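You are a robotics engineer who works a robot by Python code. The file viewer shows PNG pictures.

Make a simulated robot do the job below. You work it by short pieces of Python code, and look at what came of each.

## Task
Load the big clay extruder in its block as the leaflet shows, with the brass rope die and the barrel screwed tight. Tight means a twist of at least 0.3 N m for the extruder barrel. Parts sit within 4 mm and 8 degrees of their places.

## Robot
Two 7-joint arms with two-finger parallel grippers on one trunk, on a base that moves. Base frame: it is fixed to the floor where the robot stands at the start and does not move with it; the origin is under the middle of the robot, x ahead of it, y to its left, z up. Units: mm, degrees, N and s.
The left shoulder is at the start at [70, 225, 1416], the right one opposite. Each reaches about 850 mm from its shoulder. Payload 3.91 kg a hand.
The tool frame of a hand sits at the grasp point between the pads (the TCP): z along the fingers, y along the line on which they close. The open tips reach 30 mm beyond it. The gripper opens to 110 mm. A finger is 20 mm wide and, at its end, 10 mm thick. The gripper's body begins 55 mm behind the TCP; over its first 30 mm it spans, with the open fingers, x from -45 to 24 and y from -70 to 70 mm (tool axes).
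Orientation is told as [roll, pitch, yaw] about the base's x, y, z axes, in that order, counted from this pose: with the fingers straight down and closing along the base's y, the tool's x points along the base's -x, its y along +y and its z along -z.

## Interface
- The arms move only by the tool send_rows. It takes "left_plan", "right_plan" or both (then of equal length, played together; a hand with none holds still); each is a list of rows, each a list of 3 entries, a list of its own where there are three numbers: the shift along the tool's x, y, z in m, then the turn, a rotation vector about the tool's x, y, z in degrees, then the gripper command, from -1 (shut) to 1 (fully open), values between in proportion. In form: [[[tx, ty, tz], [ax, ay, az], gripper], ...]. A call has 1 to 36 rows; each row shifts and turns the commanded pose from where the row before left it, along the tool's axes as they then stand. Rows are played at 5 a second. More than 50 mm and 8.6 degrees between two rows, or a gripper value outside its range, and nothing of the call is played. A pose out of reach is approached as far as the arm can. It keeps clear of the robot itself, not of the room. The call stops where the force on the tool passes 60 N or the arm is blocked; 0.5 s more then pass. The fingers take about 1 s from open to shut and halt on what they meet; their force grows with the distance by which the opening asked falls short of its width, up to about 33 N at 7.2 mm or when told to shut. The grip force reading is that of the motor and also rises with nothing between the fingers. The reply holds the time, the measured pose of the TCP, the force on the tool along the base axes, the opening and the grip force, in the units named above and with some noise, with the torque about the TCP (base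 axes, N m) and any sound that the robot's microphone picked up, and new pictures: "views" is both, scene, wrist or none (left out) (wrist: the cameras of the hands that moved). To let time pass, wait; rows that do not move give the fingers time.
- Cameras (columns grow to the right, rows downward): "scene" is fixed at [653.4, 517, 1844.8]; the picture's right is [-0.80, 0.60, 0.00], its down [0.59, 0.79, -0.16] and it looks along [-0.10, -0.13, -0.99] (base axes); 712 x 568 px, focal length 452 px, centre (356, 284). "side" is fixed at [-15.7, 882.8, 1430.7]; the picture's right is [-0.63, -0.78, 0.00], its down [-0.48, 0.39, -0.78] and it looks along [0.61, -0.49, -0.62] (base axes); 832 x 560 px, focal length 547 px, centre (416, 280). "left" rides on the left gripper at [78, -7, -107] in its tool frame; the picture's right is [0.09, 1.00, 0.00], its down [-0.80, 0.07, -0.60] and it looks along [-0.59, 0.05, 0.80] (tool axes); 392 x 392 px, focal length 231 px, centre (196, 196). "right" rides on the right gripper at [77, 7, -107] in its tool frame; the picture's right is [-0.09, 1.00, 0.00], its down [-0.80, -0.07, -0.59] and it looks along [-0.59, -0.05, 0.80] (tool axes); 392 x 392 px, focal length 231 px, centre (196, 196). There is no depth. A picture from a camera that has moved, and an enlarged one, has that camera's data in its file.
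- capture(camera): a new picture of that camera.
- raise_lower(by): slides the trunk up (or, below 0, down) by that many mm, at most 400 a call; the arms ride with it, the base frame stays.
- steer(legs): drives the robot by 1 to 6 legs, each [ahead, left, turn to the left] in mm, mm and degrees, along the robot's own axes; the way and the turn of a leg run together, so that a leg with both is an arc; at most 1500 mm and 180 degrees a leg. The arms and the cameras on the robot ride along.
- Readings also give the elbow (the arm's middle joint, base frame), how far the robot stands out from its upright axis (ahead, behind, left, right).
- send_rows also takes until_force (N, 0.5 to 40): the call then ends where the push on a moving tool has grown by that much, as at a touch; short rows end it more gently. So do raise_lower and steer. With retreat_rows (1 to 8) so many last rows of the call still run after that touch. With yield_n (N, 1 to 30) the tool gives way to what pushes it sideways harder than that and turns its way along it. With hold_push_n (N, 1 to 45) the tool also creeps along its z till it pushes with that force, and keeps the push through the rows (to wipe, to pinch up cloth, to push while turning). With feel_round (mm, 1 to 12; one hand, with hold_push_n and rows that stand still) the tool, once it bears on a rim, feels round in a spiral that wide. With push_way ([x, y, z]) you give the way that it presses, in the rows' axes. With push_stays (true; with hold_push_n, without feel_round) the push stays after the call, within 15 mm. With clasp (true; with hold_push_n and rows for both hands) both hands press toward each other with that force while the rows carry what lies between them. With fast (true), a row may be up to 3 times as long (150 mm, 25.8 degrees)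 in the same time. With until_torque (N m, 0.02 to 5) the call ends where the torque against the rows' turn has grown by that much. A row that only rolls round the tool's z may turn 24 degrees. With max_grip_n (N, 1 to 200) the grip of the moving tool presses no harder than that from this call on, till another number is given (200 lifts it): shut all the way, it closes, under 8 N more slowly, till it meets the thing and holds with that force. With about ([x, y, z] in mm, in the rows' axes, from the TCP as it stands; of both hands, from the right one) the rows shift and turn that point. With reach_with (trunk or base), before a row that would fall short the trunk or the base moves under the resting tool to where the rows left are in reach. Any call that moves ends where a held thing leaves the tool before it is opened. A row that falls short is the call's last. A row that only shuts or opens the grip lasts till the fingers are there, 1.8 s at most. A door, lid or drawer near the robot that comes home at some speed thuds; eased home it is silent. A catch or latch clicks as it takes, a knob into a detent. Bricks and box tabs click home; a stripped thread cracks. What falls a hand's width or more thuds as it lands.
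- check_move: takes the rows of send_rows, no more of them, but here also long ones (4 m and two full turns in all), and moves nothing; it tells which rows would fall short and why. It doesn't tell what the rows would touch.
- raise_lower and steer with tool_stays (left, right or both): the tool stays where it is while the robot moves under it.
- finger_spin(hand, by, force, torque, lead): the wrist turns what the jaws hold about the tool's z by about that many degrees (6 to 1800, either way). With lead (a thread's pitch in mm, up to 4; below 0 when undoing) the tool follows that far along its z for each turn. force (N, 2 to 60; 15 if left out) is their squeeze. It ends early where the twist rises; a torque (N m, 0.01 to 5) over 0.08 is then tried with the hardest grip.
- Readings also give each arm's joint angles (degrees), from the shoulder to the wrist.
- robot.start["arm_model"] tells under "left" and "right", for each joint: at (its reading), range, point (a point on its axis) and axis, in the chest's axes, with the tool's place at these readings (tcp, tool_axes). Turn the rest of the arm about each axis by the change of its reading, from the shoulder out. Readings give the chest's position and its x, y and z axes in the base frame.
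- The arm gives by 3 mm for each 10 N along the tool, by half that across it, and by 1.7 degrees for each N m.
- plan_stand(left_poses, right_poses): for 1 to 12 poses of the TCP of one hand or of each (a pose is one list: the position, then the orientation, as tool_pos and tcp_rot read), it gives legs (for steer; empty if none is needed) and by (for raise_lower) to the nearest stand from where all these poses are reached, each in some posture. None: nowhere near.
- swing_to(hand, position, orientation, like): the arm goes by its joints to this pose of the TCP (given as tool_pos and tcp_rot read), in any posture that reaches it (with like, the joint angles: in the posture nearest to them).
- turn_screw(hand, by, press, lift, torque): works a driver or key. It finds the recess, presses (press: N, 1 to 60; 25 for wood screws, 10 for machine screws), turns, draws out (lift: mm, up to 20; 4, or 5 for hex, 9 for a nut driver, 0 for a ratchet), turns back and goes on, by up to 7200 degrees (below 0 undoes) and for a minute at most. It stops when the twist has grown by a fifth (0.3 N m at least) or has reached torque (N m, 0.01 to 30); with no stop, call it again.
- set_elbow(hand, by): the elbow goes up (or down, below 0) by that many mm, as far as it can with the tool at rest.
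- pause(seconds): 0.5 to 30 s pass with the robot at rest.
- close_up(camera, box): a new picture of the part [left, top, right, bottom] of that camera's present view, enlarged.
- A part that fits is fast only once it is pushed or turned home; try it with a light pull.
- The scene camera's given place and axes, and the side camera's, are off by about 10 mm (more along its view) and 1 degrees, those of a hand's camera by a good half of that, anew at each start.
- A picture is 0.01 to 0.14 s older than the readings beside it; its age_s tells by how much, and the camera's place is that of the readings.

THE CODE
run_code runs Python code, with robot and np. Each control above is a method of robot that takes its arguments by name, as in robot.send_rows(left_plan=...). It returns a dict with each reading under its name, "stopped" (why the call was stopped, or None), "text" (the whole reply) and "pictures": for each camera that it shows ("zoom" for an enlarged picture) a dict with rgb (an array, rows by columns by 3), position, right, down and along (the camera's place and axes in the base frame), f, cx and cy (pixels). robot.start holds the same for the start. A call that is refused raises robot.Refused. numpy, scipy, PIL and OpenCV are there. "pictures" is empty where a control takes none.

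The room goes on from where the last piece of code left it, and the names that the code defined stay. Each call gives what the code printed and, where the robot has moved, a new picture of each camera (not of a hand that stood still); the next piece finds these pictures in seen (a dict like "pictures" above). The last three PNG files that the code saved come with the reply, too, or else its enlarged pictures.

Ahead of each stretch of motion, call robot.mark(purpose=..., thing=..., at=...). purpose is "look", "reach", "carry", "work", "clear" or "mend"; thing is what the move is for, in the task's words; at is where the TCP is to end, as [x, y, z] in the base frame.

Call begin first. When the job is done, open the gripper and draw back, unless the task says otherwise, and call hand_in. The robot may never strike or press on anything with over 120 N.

Request:
begin()

```text
The code runs in /workdir/runs/start0.
time: 0.0
left_tool_pos: [423.1, 456.1, 1130.7]
left_tcp_rot: [-0.1, 0.1, 0.0]
left_force: [-0.8, 0.0, 0.6]
left_torque: [-0.04, 0.01, 0.02]
left_opening: 110.1
left_grip_force: 0.1
left_joint angles: [-34.2, 113.2, 15.1, 101.4, -65.3, 14.4, 114.5]
left_elbow: [153.6, 500.2, 1506.1]
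right_tool_pos: [442.9, 28.1, 1002.8]
right_tcp_rot: [0.0, 0.0, 0.0]
right_force: [0.3, -0.2, -0.2]
right_torque: [-0.01, -0.01, -0.03]
right_opening: 110.2
right_grip_force: 0.1
right_joint angles: [11.9, -7.2, -34.7, 89.5, 4.1, -103.3, 31.3]
right_elbow: [146.1, -175.7, 1128.8]
trunk travel left (down, up): [-911.0, 29.0]
robot x, y, heading: [-1.4, 0.7, 0.2]
stands out: [494.0, 265.0, 575.0, 283.0]
chest position: [4.4, 2.8, 1417.0]
chest axes: [[1.0, 0.0, -0.0033], [0.0, 1.0, -0.0023], [0.0033, 0.0023, 1.0]]
at 0 s; pictures: scene, right, left, side
```

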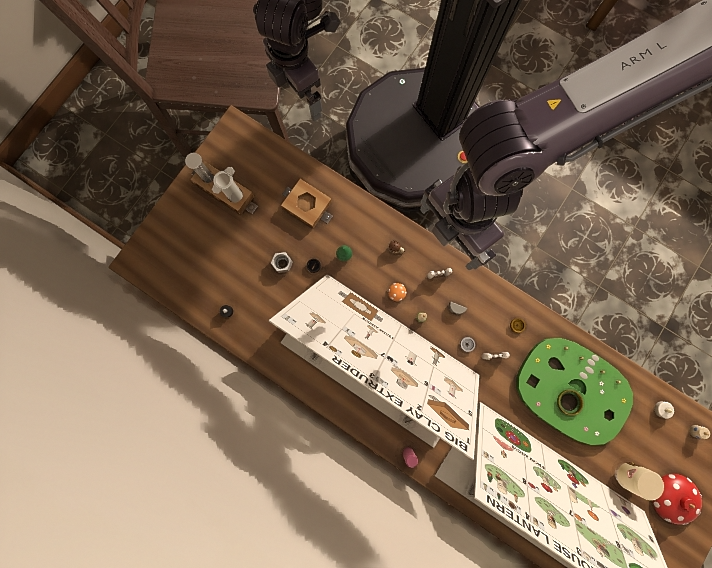

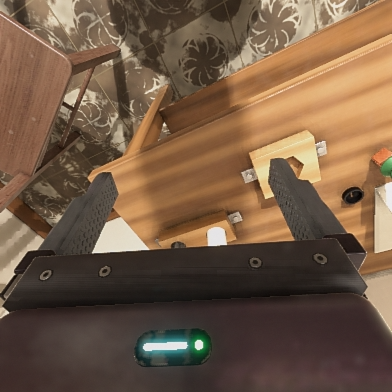

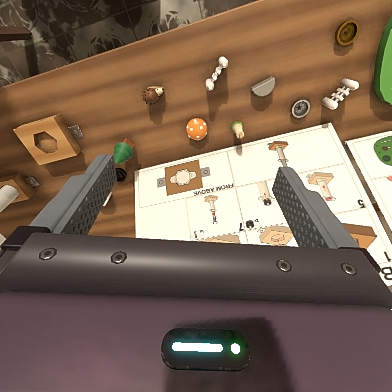

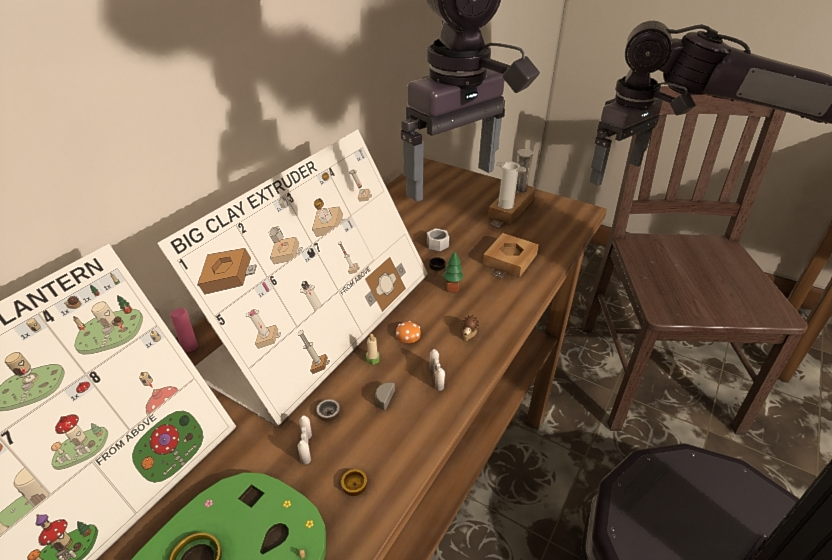

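```python
from PIL import Image
import os
print(robot.start.keys())
def save(r,name,key='zoom'):
    p=r['pictures'][key]
    Image.fromarray(p['rgb']).save(name)
    return p
r=robot.close_up(camera='side',box=[150,120,440,430]); z1=save(r,'a.png'); print(z1['rgb'].shape, {k:v for k,v in z1.items() if k!='rgb'})
r=robot.close_up(camera='scene',box=[260,265,490,470]); z2=r['pictures']['zoom']; Image.fromarray(z2['rgb']).rotate(180+0).save('b.png'); print(z2['rgb'].shape)
print(r['text'])
```

```text
dict_keys(['stopped', 'text', 'time', 'left_tool_pos', 'left_tcp_rot', 'left_force', 'left_torque', 'left_opening', 'left_grip_force', 'left_joint angles', 'left_elbow', 'right_tool_pos', 'right_tcp_rot', 'right_force', 'right_torque', 'right_opening', 'right_grip_force', 'right_joint angles', 'right_elbow', 'trunk travel left (down, up)', 'robot x, y, heading', 'stands out', 'chest position', 'chest axes', 'pictures', 'arm_model'])
(560, 832, 3) {'position': array([ -15.7,  882.8, 1430.7]), 'right': array([-0.6257, -0.7801,  0.    ]), 'down': array([-0.4846,  0.3886, -0.7837]), 'along': array([ 0.6113, -0.4903, -0.6212]), 'f': 988.9, 'cx': 634.6, 'cy': 289.0, 'age_s': 0.022}
(568, 712, 3)
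2.77 times; it has an f, cx and cy of its own
at 0 s; pictures: a.png, b.png
```

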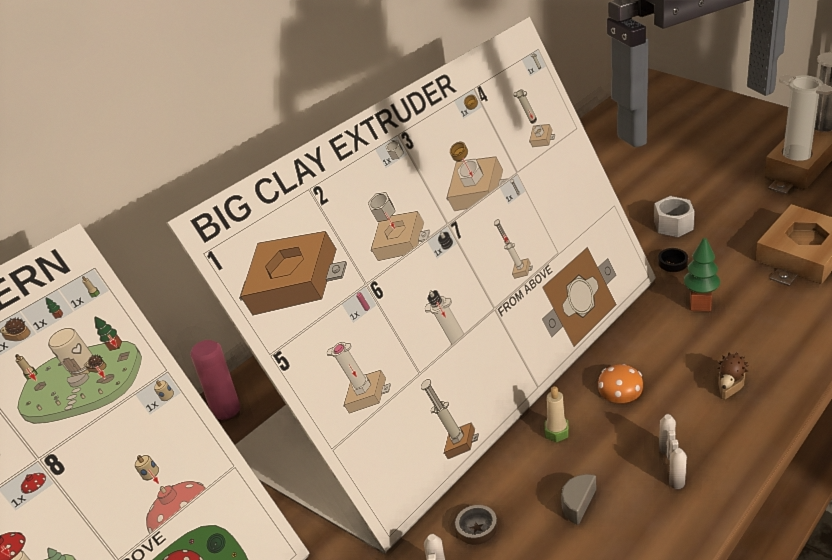

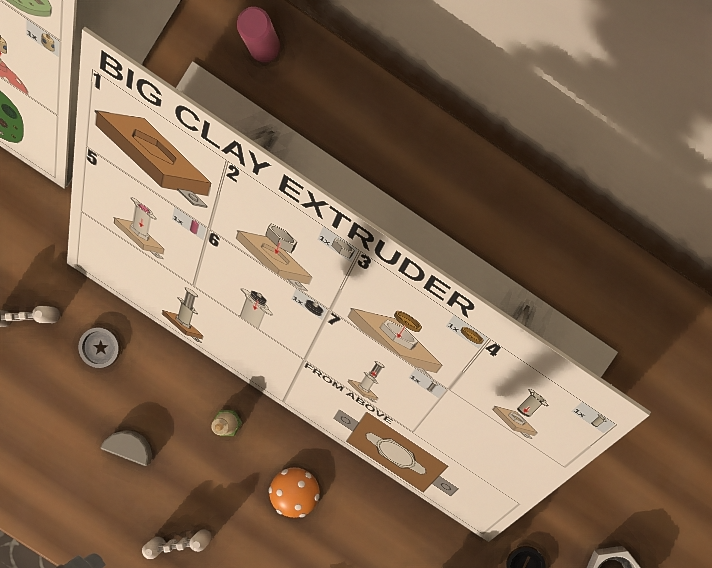

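```python
def zoom(cam,box,name=None,rot=0):
    r=robot.close_up(camera=cam,box=box); p=r['pictures']['zoom']
    if name:
        im=Image.fromarray(p['rgb'])
        if rot: im=im.rotate(rot,expand=True,resample=Image.BICUBIC)
        im.save(name)
    return p
zoom('side',[235,180,345,275],'a.png')
zoom('side',[300,140,410,235],'b.png')
zoom('side',[225,260,355,380],'c.png')
```

```text
at 0 s; pictures: a.png, b.png, c.png
```

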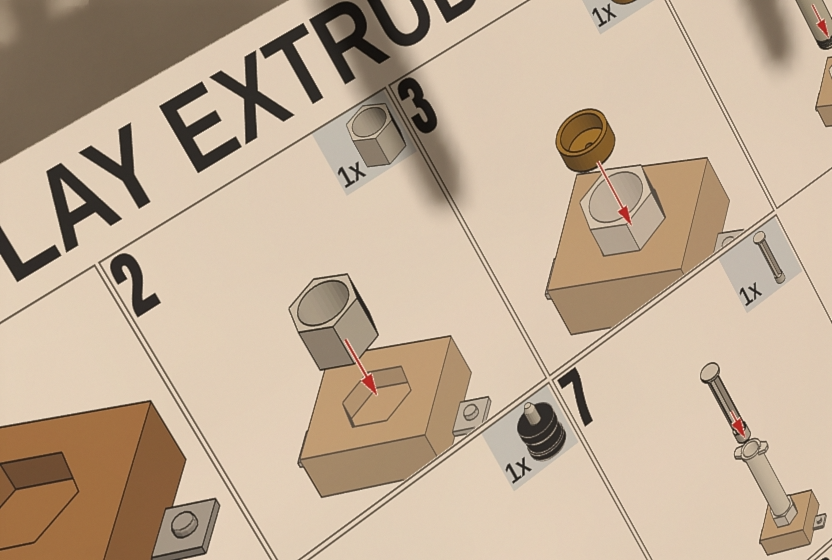

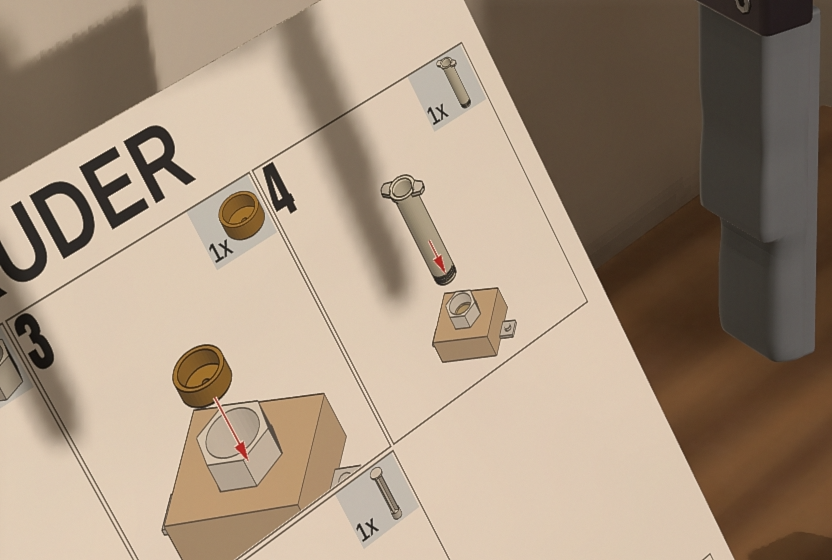

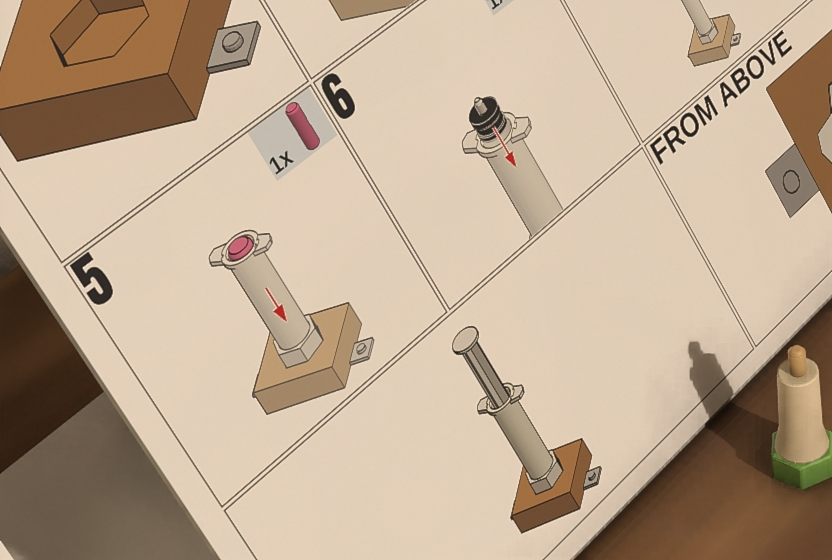

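```python
zoom('side',[300,210,420,320],'a.png')
zoom('side',[415,130,555,300],'b.png')
zoom('scene',[175,140,345,290],'c.png')
```

```text
at 0 s; pictures: a.png, b.png, c.png
```

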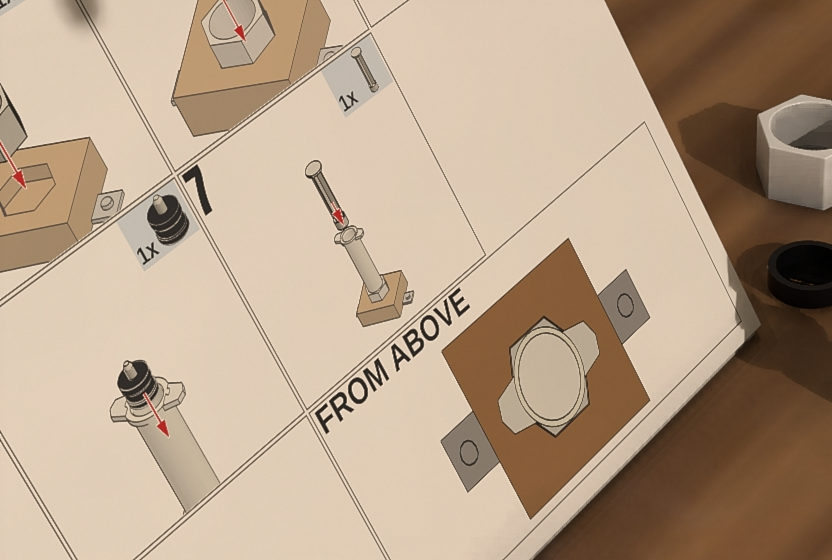

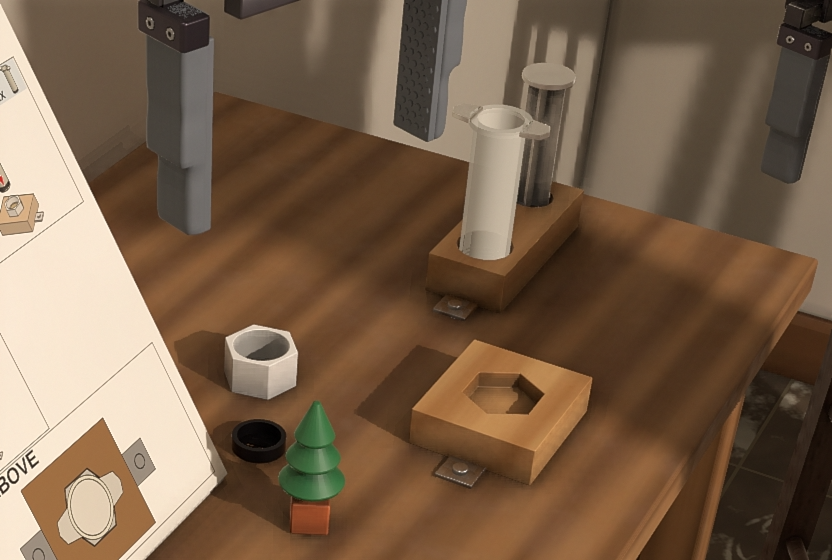

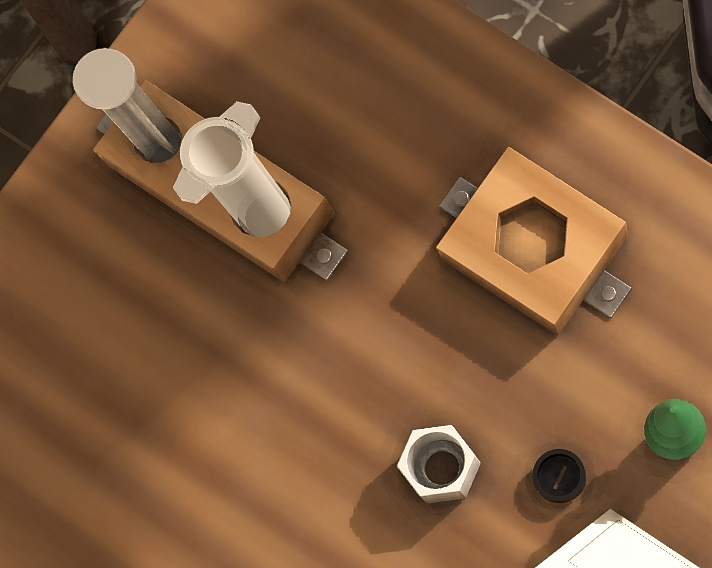

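```python
zoom('scene',[440,290,550,380],'a.png')
zoom('scene',[195,240,335,340],'b.png')
zoom('side',[290,380,400,510],'c.png')
```

```text
at 0 s; pictures: a.png, b.png, c.png
```

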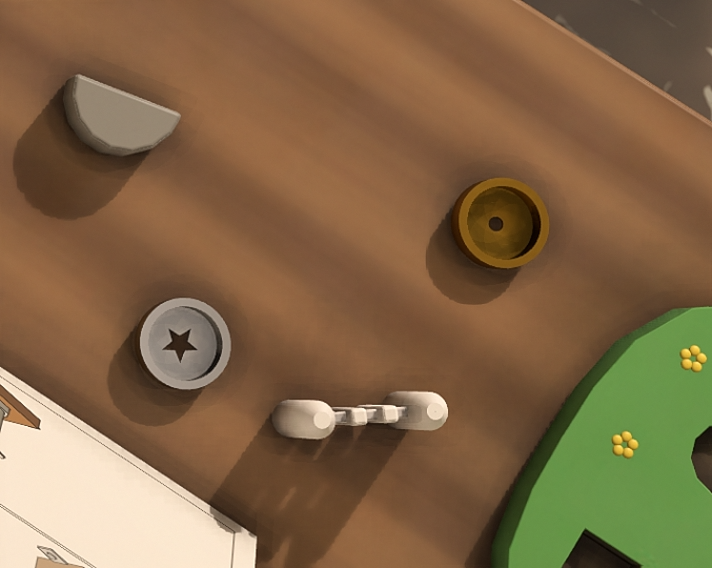

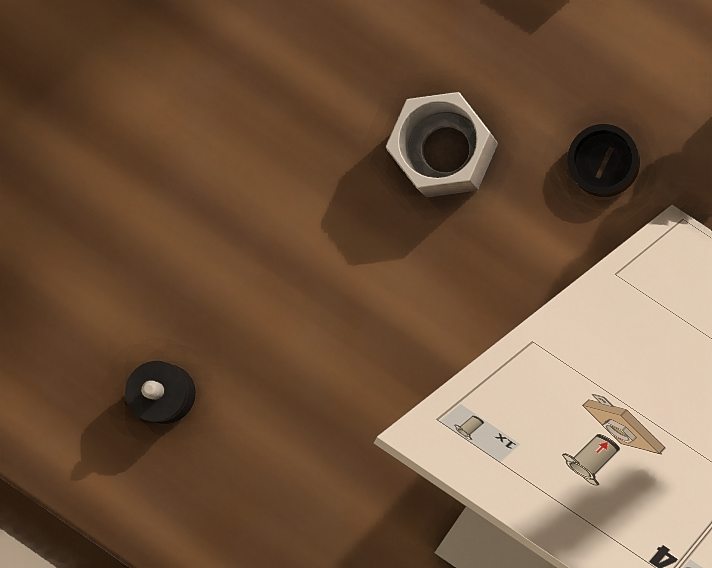

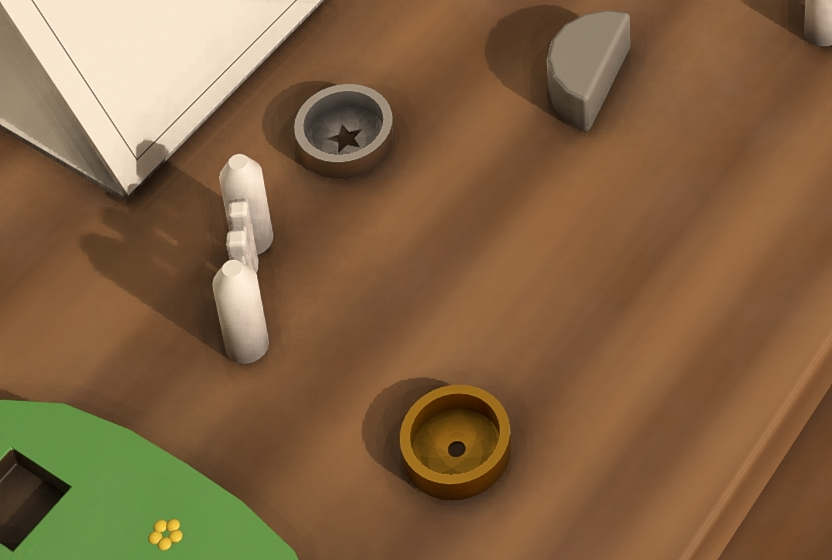

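```python
from scipy.spatial.transform import Rotation as Rot
import cv2
P0=robot.start['pictures']
def ray(p,u,v):
    d=np.array(p['along'])+np.array(p['right'])*(u-p['cx'])/p['f']+np.array(p['down'])*(v-p['cy'])/p['f']
    return np.array(p['position'],float), d/np.linalg.norm(d)
def proj(p,X):
    d=np.array(X,float)-np.array(p['position'])
    z=d@np.array(p['along'])
    return np.stack([p['cx']+p['f']*(d@np.array(p['right']))/z, p['cy']+p['f']*(d@np.array(p['down']))/z],-1)
def onz(p,u,v,z):
    o,d=ray(p,u,v); return o+d*(z-o[2])/d[2]
def tri(obs):
    A=np.zeros((3,3));b=np.zeros(3)
    for p,u,v in obs:
        o,d=ray(p,u,v);M=np.eye(3)-np.outer(d,d);A+=M;b+=M@o
    X=np.linalg.solve(A,b)
    return X,[np.linalg.norm(np.cross(X-ray(*o)[0],ray(*o)[1])) for o in obs]
np.set_printoptions(precision=1,suppress=True,linewidth=160)
S=P0['scene'];D=P0['side'];L=P0['left'];R=P0['right']
for k in P0: print(k,{a:(b.tolist() if hasattr(b,'tolist') else b) for a,b in P0[k].items() if a!='rgb'})
for n,o in dict(brass=[(S,517.5,324.5),(D,354,480),(L,346,33)],star=[(S,467,343.5),(D,328,408),(L,301,108)],nut=[(S,281,262),(D,438,235)],block=[(S,306,201),(D,511,249),(L,44,140),(R,287,165)],
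   barrel=[(S,222,180),(D,510,166)],plung=[(S,193,160),(D,525,153)],clay=[(S,409,460),(D,180,313)],mush=[(S,397,292),(D,408,330),(L,197,129)]).items():
    print(n,*tri(o))
print(robot.start['arm_model'])
```

```text
scene {'position': [653.4, 517.0, 1844.8], 'right': [-0.7981, 0.6025, 0.0], 'down': [0.5945, 0.7876, -0.1619], 'along': [-0.0975, -0.1292, -0.9868], 'f': 452.3, 'cx': 356.0, 'cy': 284.0, 'age_s': 0.027}
right {'position': [366.0, 35.4, 1110.9], 'right': [0.0869, 0.9962, 0.0006], 'down': [0.8012, -0.0702, 0.5942], 'along': [0.592, -0.0512, -0.8043], 'f': 230.7, 'cx': 196.0, 'cy': 196.0, 'age_s': 0.041}
left {'position': [345.5, 449.9, 1238.8], 'right': [-0.0896, 0.996, 0.0002], 'down': [0.8011, 0.0721, 0.5942], 'along': [0.5918, 0.0534, -0.8043], 'f': 230.7, 'cx': 196.0, 'cy': 196.0, 'age_s': 0.037}
side {'position': [-15.7, 882.8, 1430.7], 'right': [-0.6257, -0.7801, 0.0], 'down': [-0.4846, 0.3886, -0.7837], 'along': [0.6113, -0.4903, -0.6212], 'f': 547.4, 'cx': 416.0, 'cy': 280.0, 'age_s': 0.022}
brass [326.5 688.4 803.3] [np.float64(17.4537054584521), np.float64(16.287061320789146), np.float64(9.693644300149398)]
star [443.3 654.6 806.2] [np.float64(16.40210922951929), np.float64(16.433150649774376), np.float64(6.306009747936704)]
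nut [669.5 252.6 816.6] [np.float64(18.78319075618702), np.float64(18.78319075618707)]
block [546.1 163.8 808.1] [np.float64(24.890342709990332), np.float64(21.25016440144631), np.float64(7.939284085026659), np.float64(7.588539864140202)]
barrel [667.6  56.4 912. ] [np.float64(21.181449677925468), np.float64(21.18144967792539)]
plung [692.8 -18.9 910.8] [np.float64(22.32743280697762), np.float64(22.327432806977733)]
clay [695.4 761.  866.3] [np.float64(13.289632028291631), np.float64(13.289632028291795)]
mush [498.1 467.4 809.3] [np.float64(17.74374459336148), np.float64(16.901735081616426), np.float64(4.9848333021507605)]
{'left': {'at': [-34.25, 113.16, 15.09, 101.4, -65.31, 14.36, 114.52], 'range': [[-66.0, 170.0], [-23.0, 147.0], [-147.0, 147.0], [2.0, 144.0], [-84.0, 84.0], [-115.0, 115.0], [-172.0, 172.0]], 'point': [[65.3, 151.8, 0.8], [65.3, 221.8, 0.9], [85.1, 304.5, 30.4], [150.1, 495.3, 92.4], [406.6, 432.8, -16.7], [414.7, 450.0, -89.2], [415.0, 450.2, -144.2]], 'axis': [[0.0, -1.0, -0.0023], [0.8285, 0.0013, -0.56], [-0.2202, -0.9187, -0.3279], [-0.2815, 0.3817, -0.8804], [-0.4005, -0.8805, -0.2537], [-0.9099, 0.4149, -0.0036], [-0.0057, -0.0037, 1.0]], 'slides': [False, False, False, False, False, False, False], 'tcp': [415.8, 450.7, -279.2], 'tool_axes': [[-1.0, 0.0, -0.0057], [-0.0001, 1.0, 0.0037], [0.0057, 0.0037, -1.0]]}, 'right': {'at': [11.94, -7.22, -34.72, 89.52, 4.12, -103.29, 31.35], 'range': [[-66.0, 170.0], [-23.0, 147.0], [-147.0, 147.0], [2.0, 144.0], [-84.0, 84.0], [-115.0, 115.0], [-172.0, 172.0]], 'point': [[65.3, -158.2, 0.1], [65.3, -228.2, -0.1], [84.1, -216.7, -87.4], [143.6, -178.6, -286.1], [372.9, -14.9, -238.4], [435.1, 23.0, -220.6], [435.4, 23.2, -275.6]], 'axis': [[0.0, -1.0, -0.0023], [-0.9777, 0.0005, -0.2101], [0.2084, 0.1279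, -0.9696], [0.5786, -0.8154, 0.0168], [0.2018, 0.1231, -0.9717], [0.5203, -0.854, -0.0002], [0.0055, 0.0036, -1.0]], 'slides': [False, False, False, False, False, False, False], 'tcp': [436.2, 23.7, -410.6], 'tool_axes': [[-1.0, 0.0, -0.0055], [-0.0001, 1.0, 0.0036], [0.0055, 0.0036, -1.0]]}}
at 0 s; pictures: none, as the robot has not moved
```

```python
Z={}
Z['r_block']=zoom('right',[235,115,335,215],'a.png')
Z['l_block']=zoom('left',[0,95,100,195],'b.png')
Z['s_block']=zoom('scene',[270,165,345,240],'c.png')
for k in Z: print(k,Z[k]['rgb'].shape,Z[k]['f'],Z[k]['cx'],Z[k]['cy'])
```

```text
r_block (392, 392, 3) 904.5 -152.9 317.5
l_block (392, 392, 3) 904.5 768.3 395.9
s_block (568, 712, 3) 3425.2 723.3 901.2
at 0 s; pictures: a.png, b.png, c.png
```

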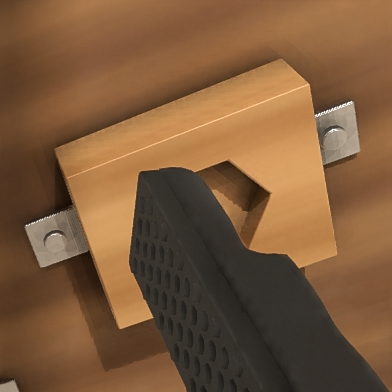

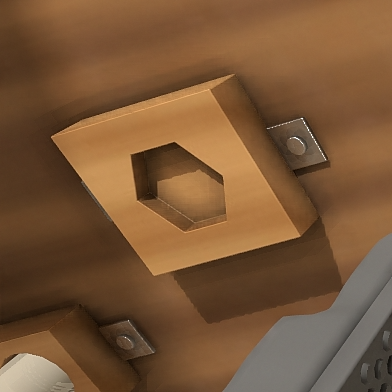

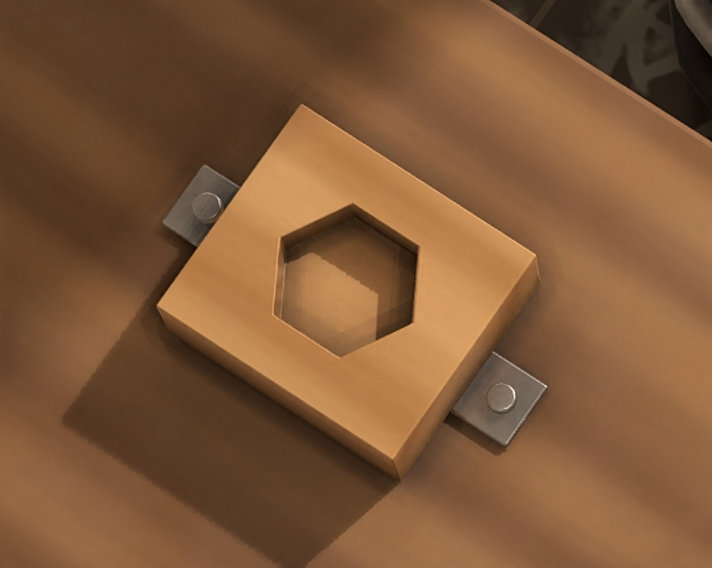

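```python
Z['d_block']=zoom('side',[420,205,558,298],'a.png')
Z['l_dies']=zoom('left',[245,10,375,140],'b.png')
Z['l_mid']=zoom('left',[130,45,260,175],'c.png')
```

```text
at 0 s; pictures: a.png, b.png, c.png
```

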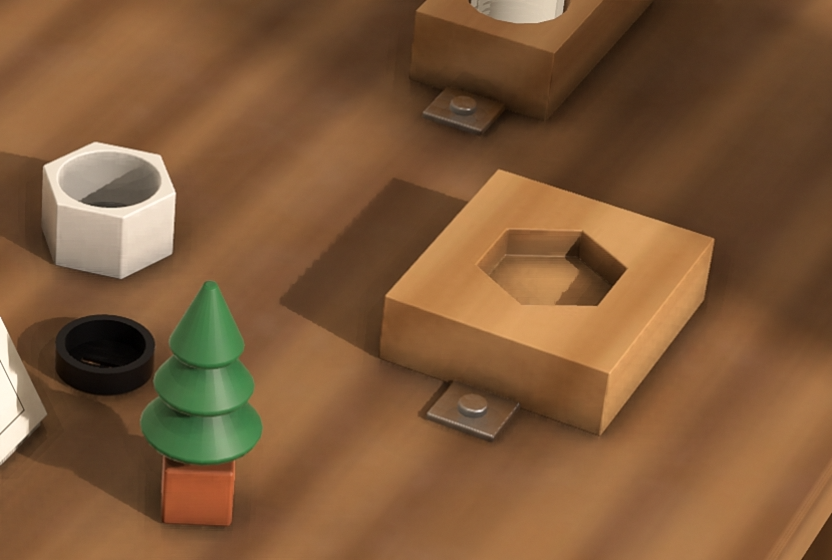

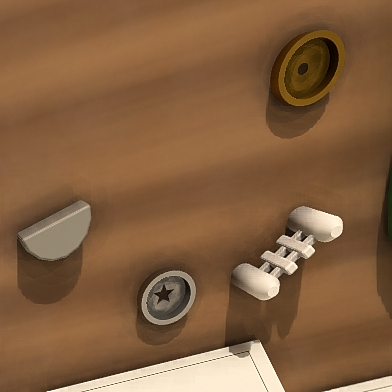

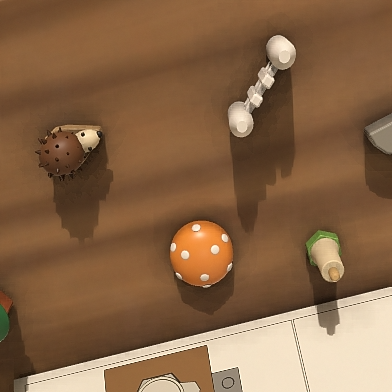

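```python
Z['d_lf']=zoom('side',[385,115,523,208],'a.png')
Z['d_rf']=zoom('side',[560,105,698,198],'b.png')
Z['s_rf']=zoom('scene',[245,45,363,140],'c.png')
```

```text
at 0 s; pictures: a.png, b.png, c.png
```

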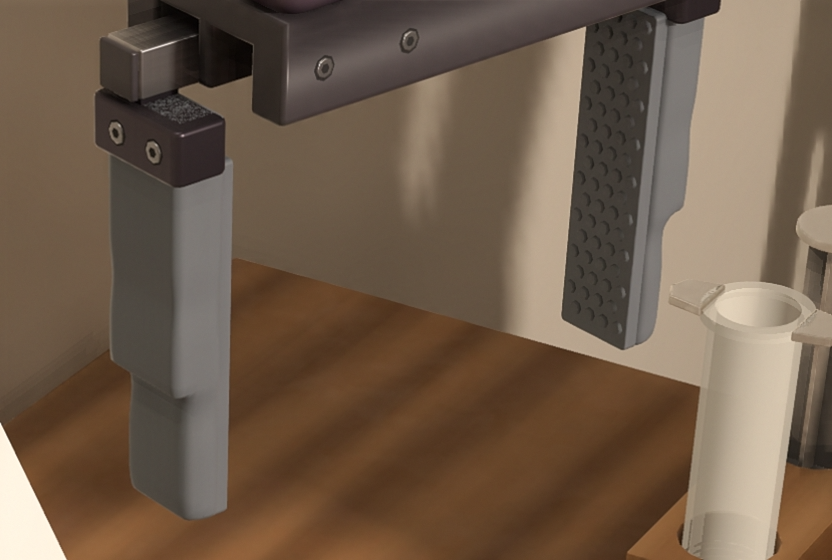

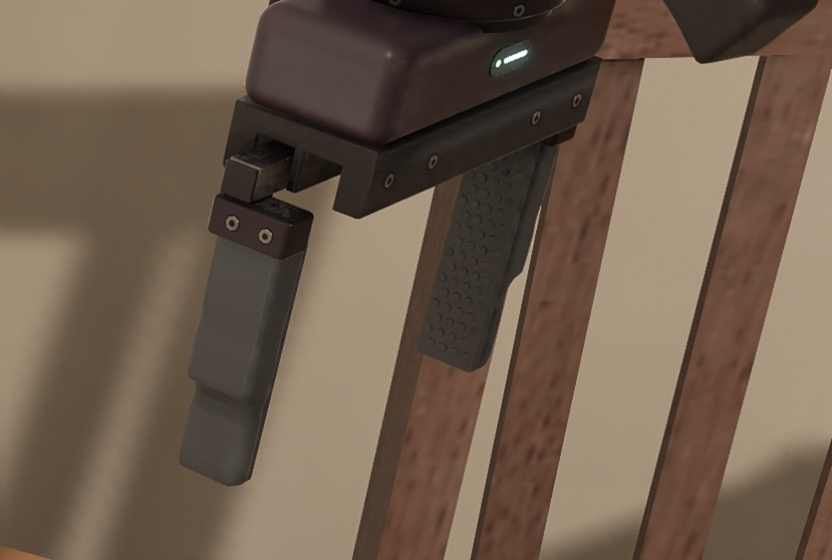

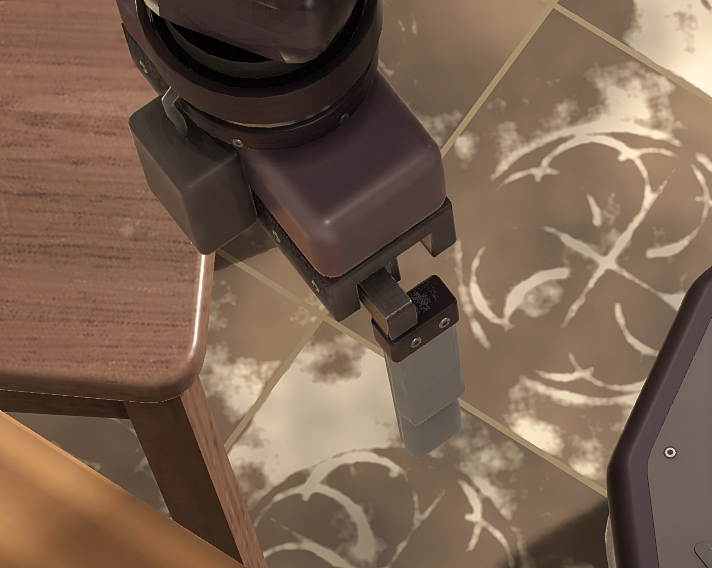

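```python
Z['s_lf']=zoom('scene',[405,185,523,280],'a.png')
Z['s_dies']=zoom('scene',[425,290,543,385],'b.png')
Z['d_dies']=zoom('side',[260,370,450,500],'c.png')
```

```text
at 0 s; pictures: a.png, b.png, c.png
```

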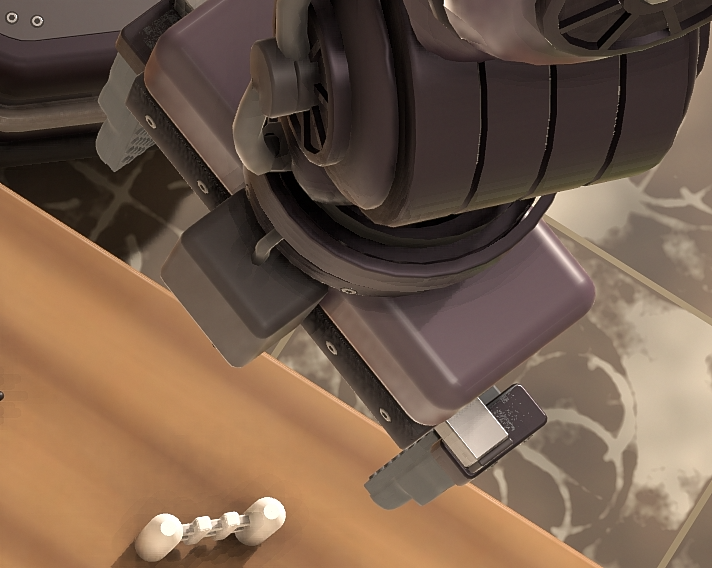

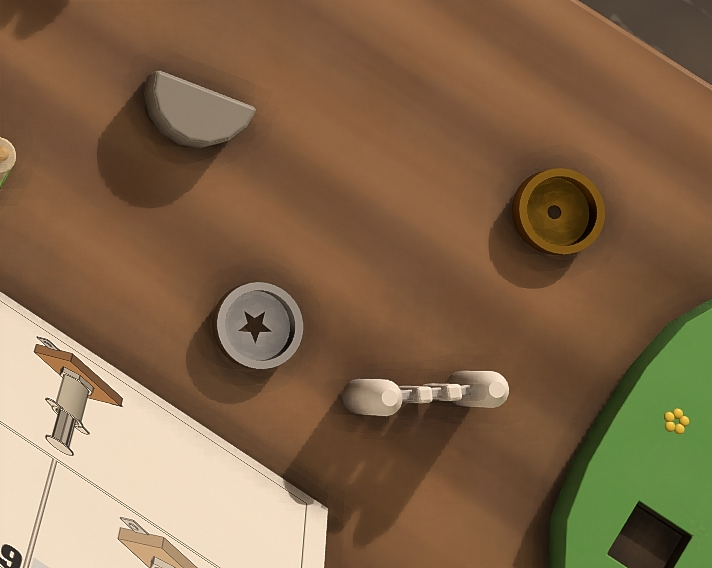

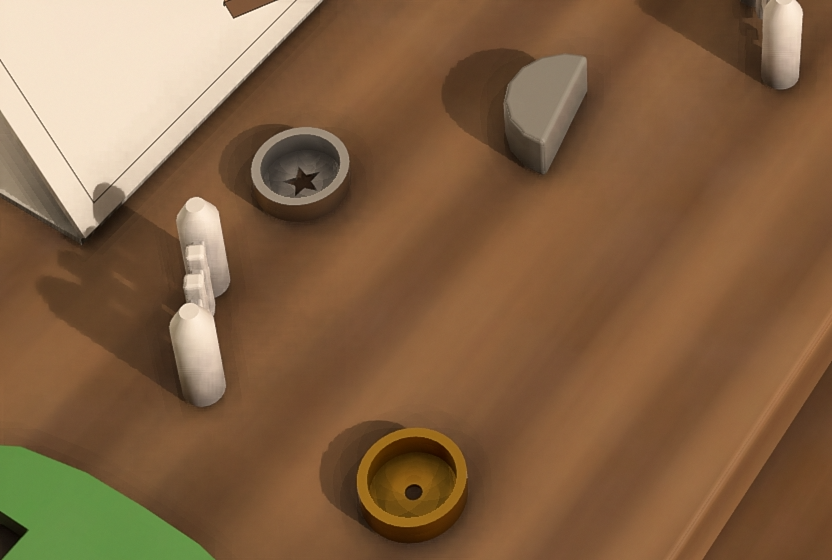

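```python
Z['s_rack']=zoom('scene',[170,140,270,220],'a.png')
Z['d_rack']=zoom('side',[445,138,585,232],'b.png')
Z['r_rack']=zoom('right',[145,175,255,285],'c.png')
```

```text
at 0 s; pictures: a.png, b.png, c.png
```

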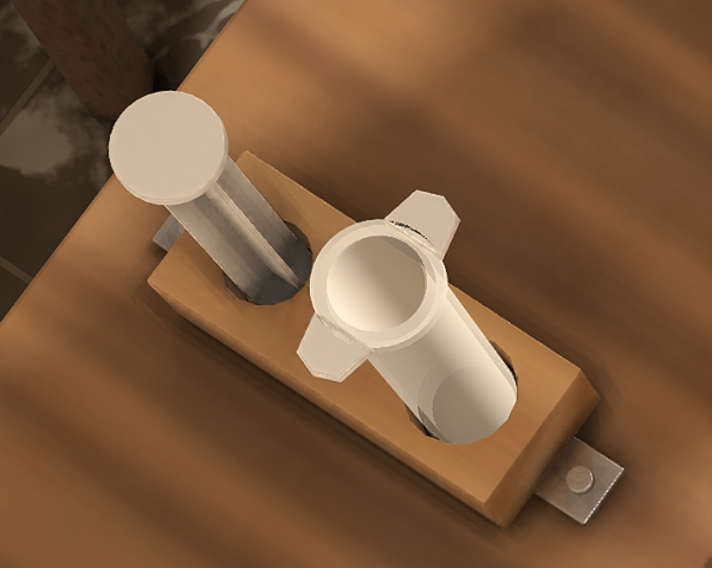

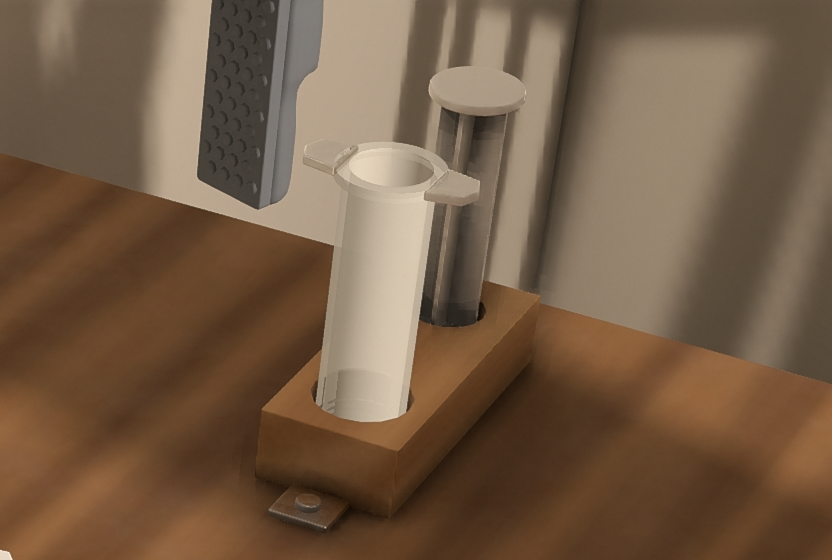

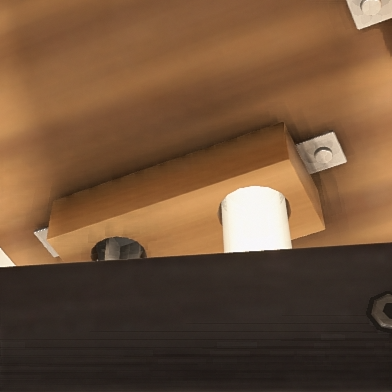

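```python
def zoom2(cam,box,name,s=2):
    p=zoom(cam,box); im=Image.fromarray(p['rgb']); im=im.resize((im.width*s,im.height*s),Image.BICUBIC); im.save(name)
    q=dict(p); q['rgb']=np.array(im); q['f']=p['f']*s; q['cx']=p['cx']*s; q['cy']=p['cy']*s
    return q
Z['r_f1']=zoom2('right',[10,160,140,290],'a.png')
Z['r_f2']=zoom2('right',[230,150,360,280],'b.png')
```

```text
at 0 s; pictures: a.png, b.png
```

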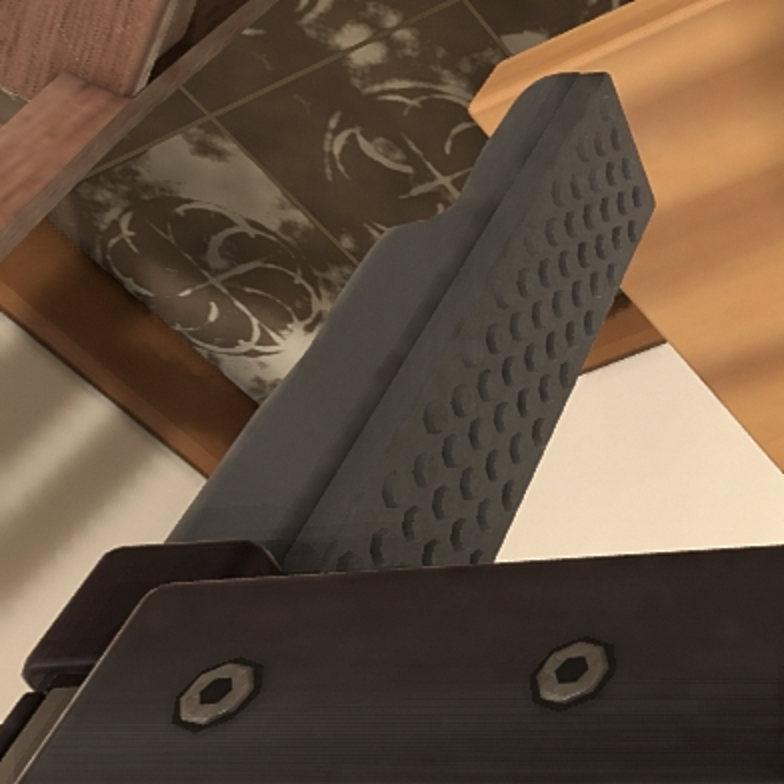

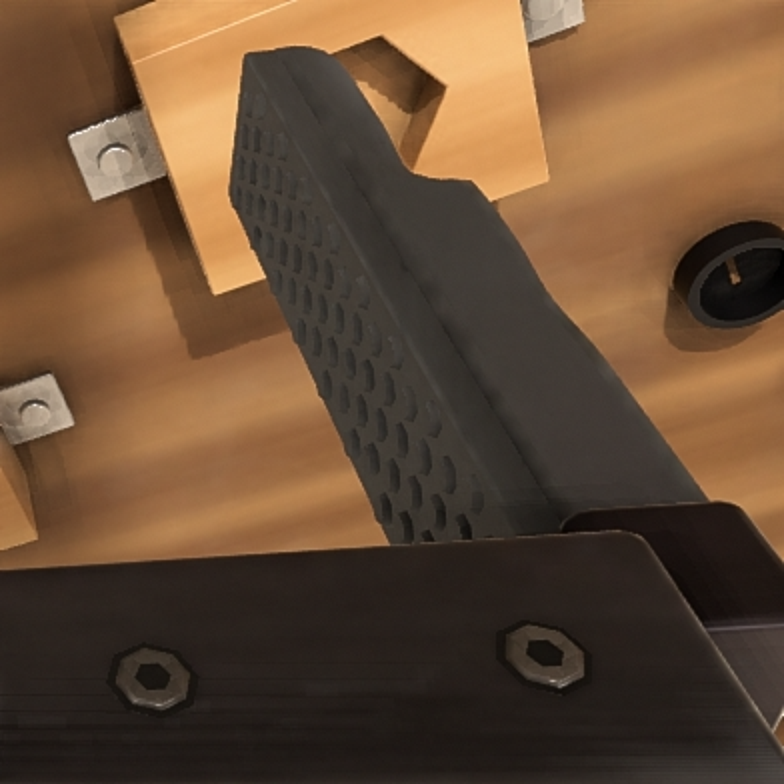

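```python
Z['l_f1']=zoom2('left',[10,145,140,275],'a.png')
Z['l_f2']=zoom2('left',[245,155,375,285],'b.png')
```

```text
at 0 s; pictures: a.png, b.png
```

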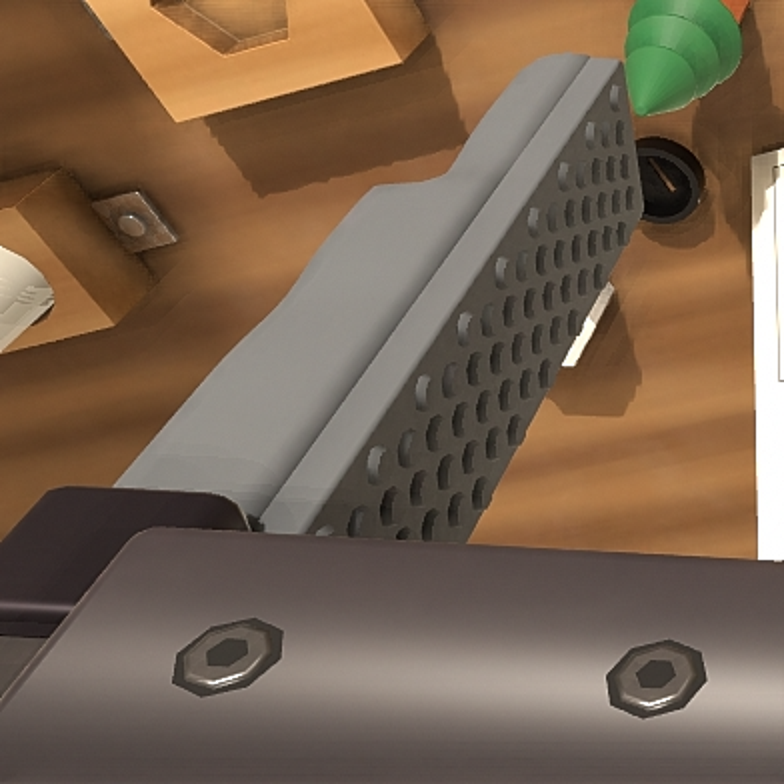

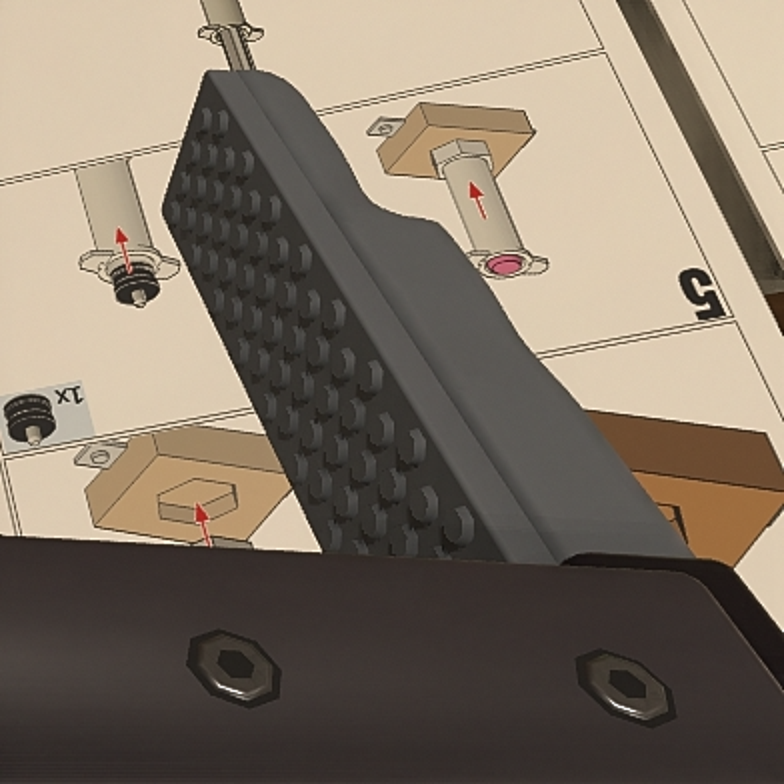

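```python
from scipy.optimize import least_squares
R0=np.diag([-1.,1,-1])
def rotm(rpy): return Rot.from_euler('xyz',rpy,degrees=True).as_matrix()@R0
def rpy_of(Rm): return Rot.from_matrix(Rm@R0.T).as_euler('xyz',degrees=True)
def pose(r,h): return np.array(r[h+'_tool_pos'],float), rotm(r[h+'_tcp_rot'])
CAMS=['scene','side','left','right']
camof={'s':'scene','d':'side','l':'left','r':'right'}
OBS=[]  # (cam, pic, point, u, v, sigma)   point: name or ('T',pose,key,opening)
def ob(k,pts,sig=1.0):
    for n,(u,v) in pts.items(): OBS.append((camof[k[0]],Z[k],n,u,v,sig))
def obt(k,ps,pts,op=110.,sig=1.5):
    for n,(u,v) in pts.items(): OBS.append((camof[k[0]],Z[k],('T',ps,n,op),u,v,sig))
PL=pose(robot.start,'left');PR=pose(robot.start,'right')
obt('r_f1',PR,{('s1',1,-1):(216,692),('s2',1,-1):(572,671),('p',1,-1):(609,73),('p',-1,-1):(655,207)},sig=2.5)
obt('r_f2',PR,{('s2',1,1):(153,677),('s1',1,1):(545,653),('p',1,1):(245,53),('p',-1,1):(230,198)},sig=2.5)
obt('l_f1',PL,{('s1',1,-1):(227,654),('s2',1,-1):(656,675),('p',1,-1):(621,61),('p',-1,-1):(642,215)},sig=2.5)
obt('l_f2',PL,{('s2',1,1):(235,665),('s1',1,1):(628,685),('p',1,1):(207,71),('p',-1,1):(162,208)},sig=2.5)
obt('d_lf',PL,{('s1',1,1):(324,67),('s2',1,1):(409,40),('p',-1,-1):(562,317),('p',1,-1):(625,349),('c',-1,1):(116,132),('c',1,1):(153,152)},sig=2)
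obt('d_rf',PR,{('s1',1,1):(389,181),('s2',1,1):(433,162),('s2',1,-1):(536,117),('s1',1,-1):(577,101),('p',-1,-1):(419,351),('p',1,-1):(472,372),('c',-1,1):(232,222),('c',1,1):(265,235)},sig=2)
obt('s_lf',PL,{('s1',-1,-1):(150,121),('s2',-1,-1):(202,187),('s2',-1,1):(331,347),('s1',-1,1):(385,414)})
obt('s_rf',PR,{('s1',-1,1):(315,284),('s2',-1,1):(276,236),('c',-1,1):(417,342),('c',1,1):(444,322)})
ob('s_block',dict(A=(302,104),B=(536,255),C=(395,459),D=(158,308),H0=(353,203),H1=(420,246),H2=(414,323),H3=(340,357),H4=(274,315),H5=(280,237),bp=(501,397),bm=(207,207)),1.5)
ob('d_block',dict(A=(714,239),B=(609,373),C=(387,296),D=(499,169),H0=(627,269),H1=(597,306),H2=(521,305),H3=(478,265),H4=(508,229),H5=(583,231),bp=(473,403),rb=(463,103)),1.5)
ob('l_block',dict(A=(51,136),B=(211,88),C=(300,236),D=(155,275),H0=(131,153),H1=(175,141),H2=(224,177),H3=(227,220),H4=(186,232),H5=(138,199),bp=(297,146),rb=(125,342)))
ob('r_block',dict(A=(66,178),B=(310,84),C=(336,255),D=(119,329),H1=(229,160),H2=(271,193),bp=(334,137),bm=(55,241)))
ob('s_rack',dict(rb=(580,479),RA=(248,151),RB=(580,369),RC=(485,503),bar=(377,283),plu=(168,144)),1.5)
ob('d_rack',dict(rb=(308,501),RA=(540,296),RB=(398,451),RC=(262,409),bar=(391,166),plu=(478,87)),1.5)
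ob('r_rack',dict(rb=(324,155),RA=(47,238),RB=(288,158),RC=(325,231)))
ob('s_dies',dict(brh=(554,212),sth=(255,326),f1=(390,398),f2=(496,389),m1=(157,71),m2=(255,108),brt=(562,211),stt=(260.5,325)),1.5)
ob('d_dies',dict(brh=(413.5,492),sth=(303,181),f1=(195,205),f2=(189,311),m1=(586,57),m2=(543,140),brt=(412.5,477.5),stt=(300.5,166)),1.5)
ob('l_dies',dict(brh=(303,68.5),sth=(164,294),f1=(272,291),f2=(335,231),m1=(20,240),m2=(90,208),brt=(310.5,70),stt=(168,298)))
SAMEZ=[['A','B','C','D','H0','H1','H2','H3','H4','H5'],['bp','bm','rb'],['RA','RB','RC'],['brh','sth'],['f1','f2'],['brt','stt']]
CAL={c:np.zeros(6) for c in CAMS}
G=np.array([24.,43,23,-62, 9.5,30, 6,20,-48]) # xs,y1,y2,zs, a,zt, xc,dyc,zc
W={}
def fix(p,cam,cal=None):
    c=CAL[cam] if cal is None else cal
    Rc=np.array([p['right'],p['down'],p['along']],float).T
    U,_,Vt=np.linalg.svd(Rc);Rc=U@Vt
    Rn=Rc@Rot.from_rotvec(np.radians(c[3:])).as_matrix()
    return dict(position=np.array(p['position'])+Rc@c[:3],right=Rn[:,0],down=Rn[:,1],along=Rn[:,2],f=p['f'],cx=p['cx'],cy=p['cy'],rgb=p.get('rgb'))
def toolpt(key,op,g):
    k,sx,sy=key
    if k=='s1': return np.array([sx*g[0],sy*g[1],g[3]])
    if k=='s2': return np.array([sx*g[0],sy*g[2],g[3]])
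    if k=='p': return np.array([sx*g[4],sy*op/2,g[5]])
    if k=='c': return np.array([sx*g[6],sy*(op/2+g[7]),g[8]])
def BA(verbose=True):
    global G
    names=sorted({o[2] for o in OBS if isinstance(o[2],str)})
    for n in names:
        if n not in W:
            os_=[(fix(o[1],o[0]),o[3],o[4]) for o in OBS if o[2]==n]
            W[n]=tri(os_)[0] if len(os_)>1 else onz(*os_[0],810)
    x0=np.concatenate([CAL[c] for c in CAMS]+[G]+[W[n] for n in names])
    ng=len(G);idx={n:24+ng+3*i for i,n in enumerate(names)}
    def res(x):
        cal={c:x[6*i:6*i+6] for i,c in enumerate(CAMS)};g=x[24:24+ng];out=[];cache={}
        for cam,p,n,u,v,s in OBS:
            if id(p) not in cache: cache[id(p)]=fix(p,cam,cal[cam])
            X=x[idx[n]:idx[n]+3] if isinstance(n,str) else n[1][0]+n[1][1]@toolpt(n[2],n[3],g)
            out+=list((proj(cache[id(p)],X)-[u,v])/s)
        for c in CAMS:
            k=1 if c in('scene','side') else .6
            out+=list(cal[c]/(k*np.array([10,10,15,1,1,1])))
        out+=[(g[4]-9.5)/1,(g[5]-30)/.7]
        for grp in SAMEZ:
            zs=np.array([x[idx[n]+2] for n in grp]);out+=list((zs-zs.mean())/.2)
        return np.array(out)
    s=least_squares(res,x0,loss='soft_l1',f_scale=1.5,x_scale='jac')
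    x=s.x
    for i,c in enumerate(CAMS): CAL[c]=x[6*i:6*i+6]
    G=x[24:24+ng]
    for n in names: W[n]=x[idx[n]:idx[n]+3]
    r=res(x)[:2*len(OBS)].reshape(-1,2)
    cov=np.linalg.inv(s.jac.T@s.jac);sd=np.sqrt(np.diag(cov))
    if verbose:
        print('rms',np.sqrt((r**2).mean()))
        for i,c in enumerate(CAMS): print(c,np.round(CAL[c],2).tolist(),np.round(sd[6*i:6*i+6],2).tolist())
        print('G',G)
        for o,e in zip(OBS,r):
            if np.linalg.norm(e)>2.5: print('  bad',o[0],o[2] if isinstance(o[2],str) else o[2][2],e*o[5])
    return {n:sd[idx[n]:idx[n]+3] for n in names}
sd=BA()
for n in W: print(n,W[n],sd[n])
```

```text
rms 0.5880616765909108
scene [0.83, 2.13, 10.04, -1.02, -0.63, -0.13] [1.03, 1.04, 1.08, 0.08, 0.08, 0.06]
side [6.61, 9.64, -7.44, 0.48, 0.56, -0.3] [0.7, 1.4, 1.58, 0.1, 0.06, 0.09]
left [0.41, -1.65, -0.82, 0.82, -0.7, 0.46] [0.13, 0.55, 0.64, 0.12, 0.06, 0.05]
right [3.45, -7.04, -7.34, -0.1, -0.15, 0.25] [0.18, 0.57, 0.64, 0.14, 0.08, 0.08]
G [ 22.8  46.   25.2 -62.3   9.6  29.9   5.4  17.2 -47.4]
  bad left ('p', -1, -1) [ 5.9 -4.6]
A [525.7 108.1 804.3] [0.6 0.4 0.9]
B [496.  192.8 804.2] [0.6 0.4 0.9]
C [570.5 218.5 804.3] [0.7 0.5 0.9]
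D [600.6 134.6 804.3] [0.7 0.5 0.9]
H0 [531.7 144.4 804.2] [0.6 0.5 0.9]
H1 [523.5 168.4 804.3] [0.6 0.4 0.9]
H2 [539.8 187.3 804.2] [0.6 0.4 0.9]
H3 [564.4 182.2 804.3] [0.7 0.5 0.9]
H4 [573.  158.9 804.3] [0.7 0.5 0.9]
H5 [556.4 139.5 804.2] [0.7 0.5 0.9]
RA [683.5 -63.3 809.1] [0.7 0.7 1.1]
RB [637.5  67.2 809.1] [0.7 0.6 1.1]
RC [689.8  85.9 809.2] [0.8 0.6 1.1]
bar [673.1  49.2 903.9] [0.6 0.7 1.2]
bm [567.3 109.6 783.8] [0.7 0.5 1. ]
bp [529.3 217.2 783.8] [0.7 0.5 1. ]
brh [328.3 690.7 777.4] [0.9 0.7 1.2]
brt [328.5 690.7 785.3] [0.9 0.7 1.2]
f1 [433.4 700.5 816.4] [0.9 0.7 1.2]
f2 [399.8 721.6 816.4] [0.9 0.8 1.2]
m1 [421.4 554.  793.9] [0.9 0.6 1.3]
m2 [400.6 588.5 795.5] [0.9 0.6 1.3]
plu [699.3 -26.4 903.5] [0.6 0.9 1.3]
rb [659.9  88.1 784. ] [0.8 0.6 1. ]
sth [448.9 655.1 777.5] [1.  0.7 1.2]
stt [448.9 655.1 785.4] [1.  0.7 1.2]
at 0 s; pictures: none, as the robot has not moved
```

```python
Z['s_nut']=zoom('scene',[255,235,330,295],'a.png')
Z['s_pis']=zoom('scene',[190,282,265,342],'b.png')
Z['s_clay']=zoom('scene',[365,420,455,492],'c.png')
```

```text
at 0 s; pictures: a.png, b.png, c.png
```

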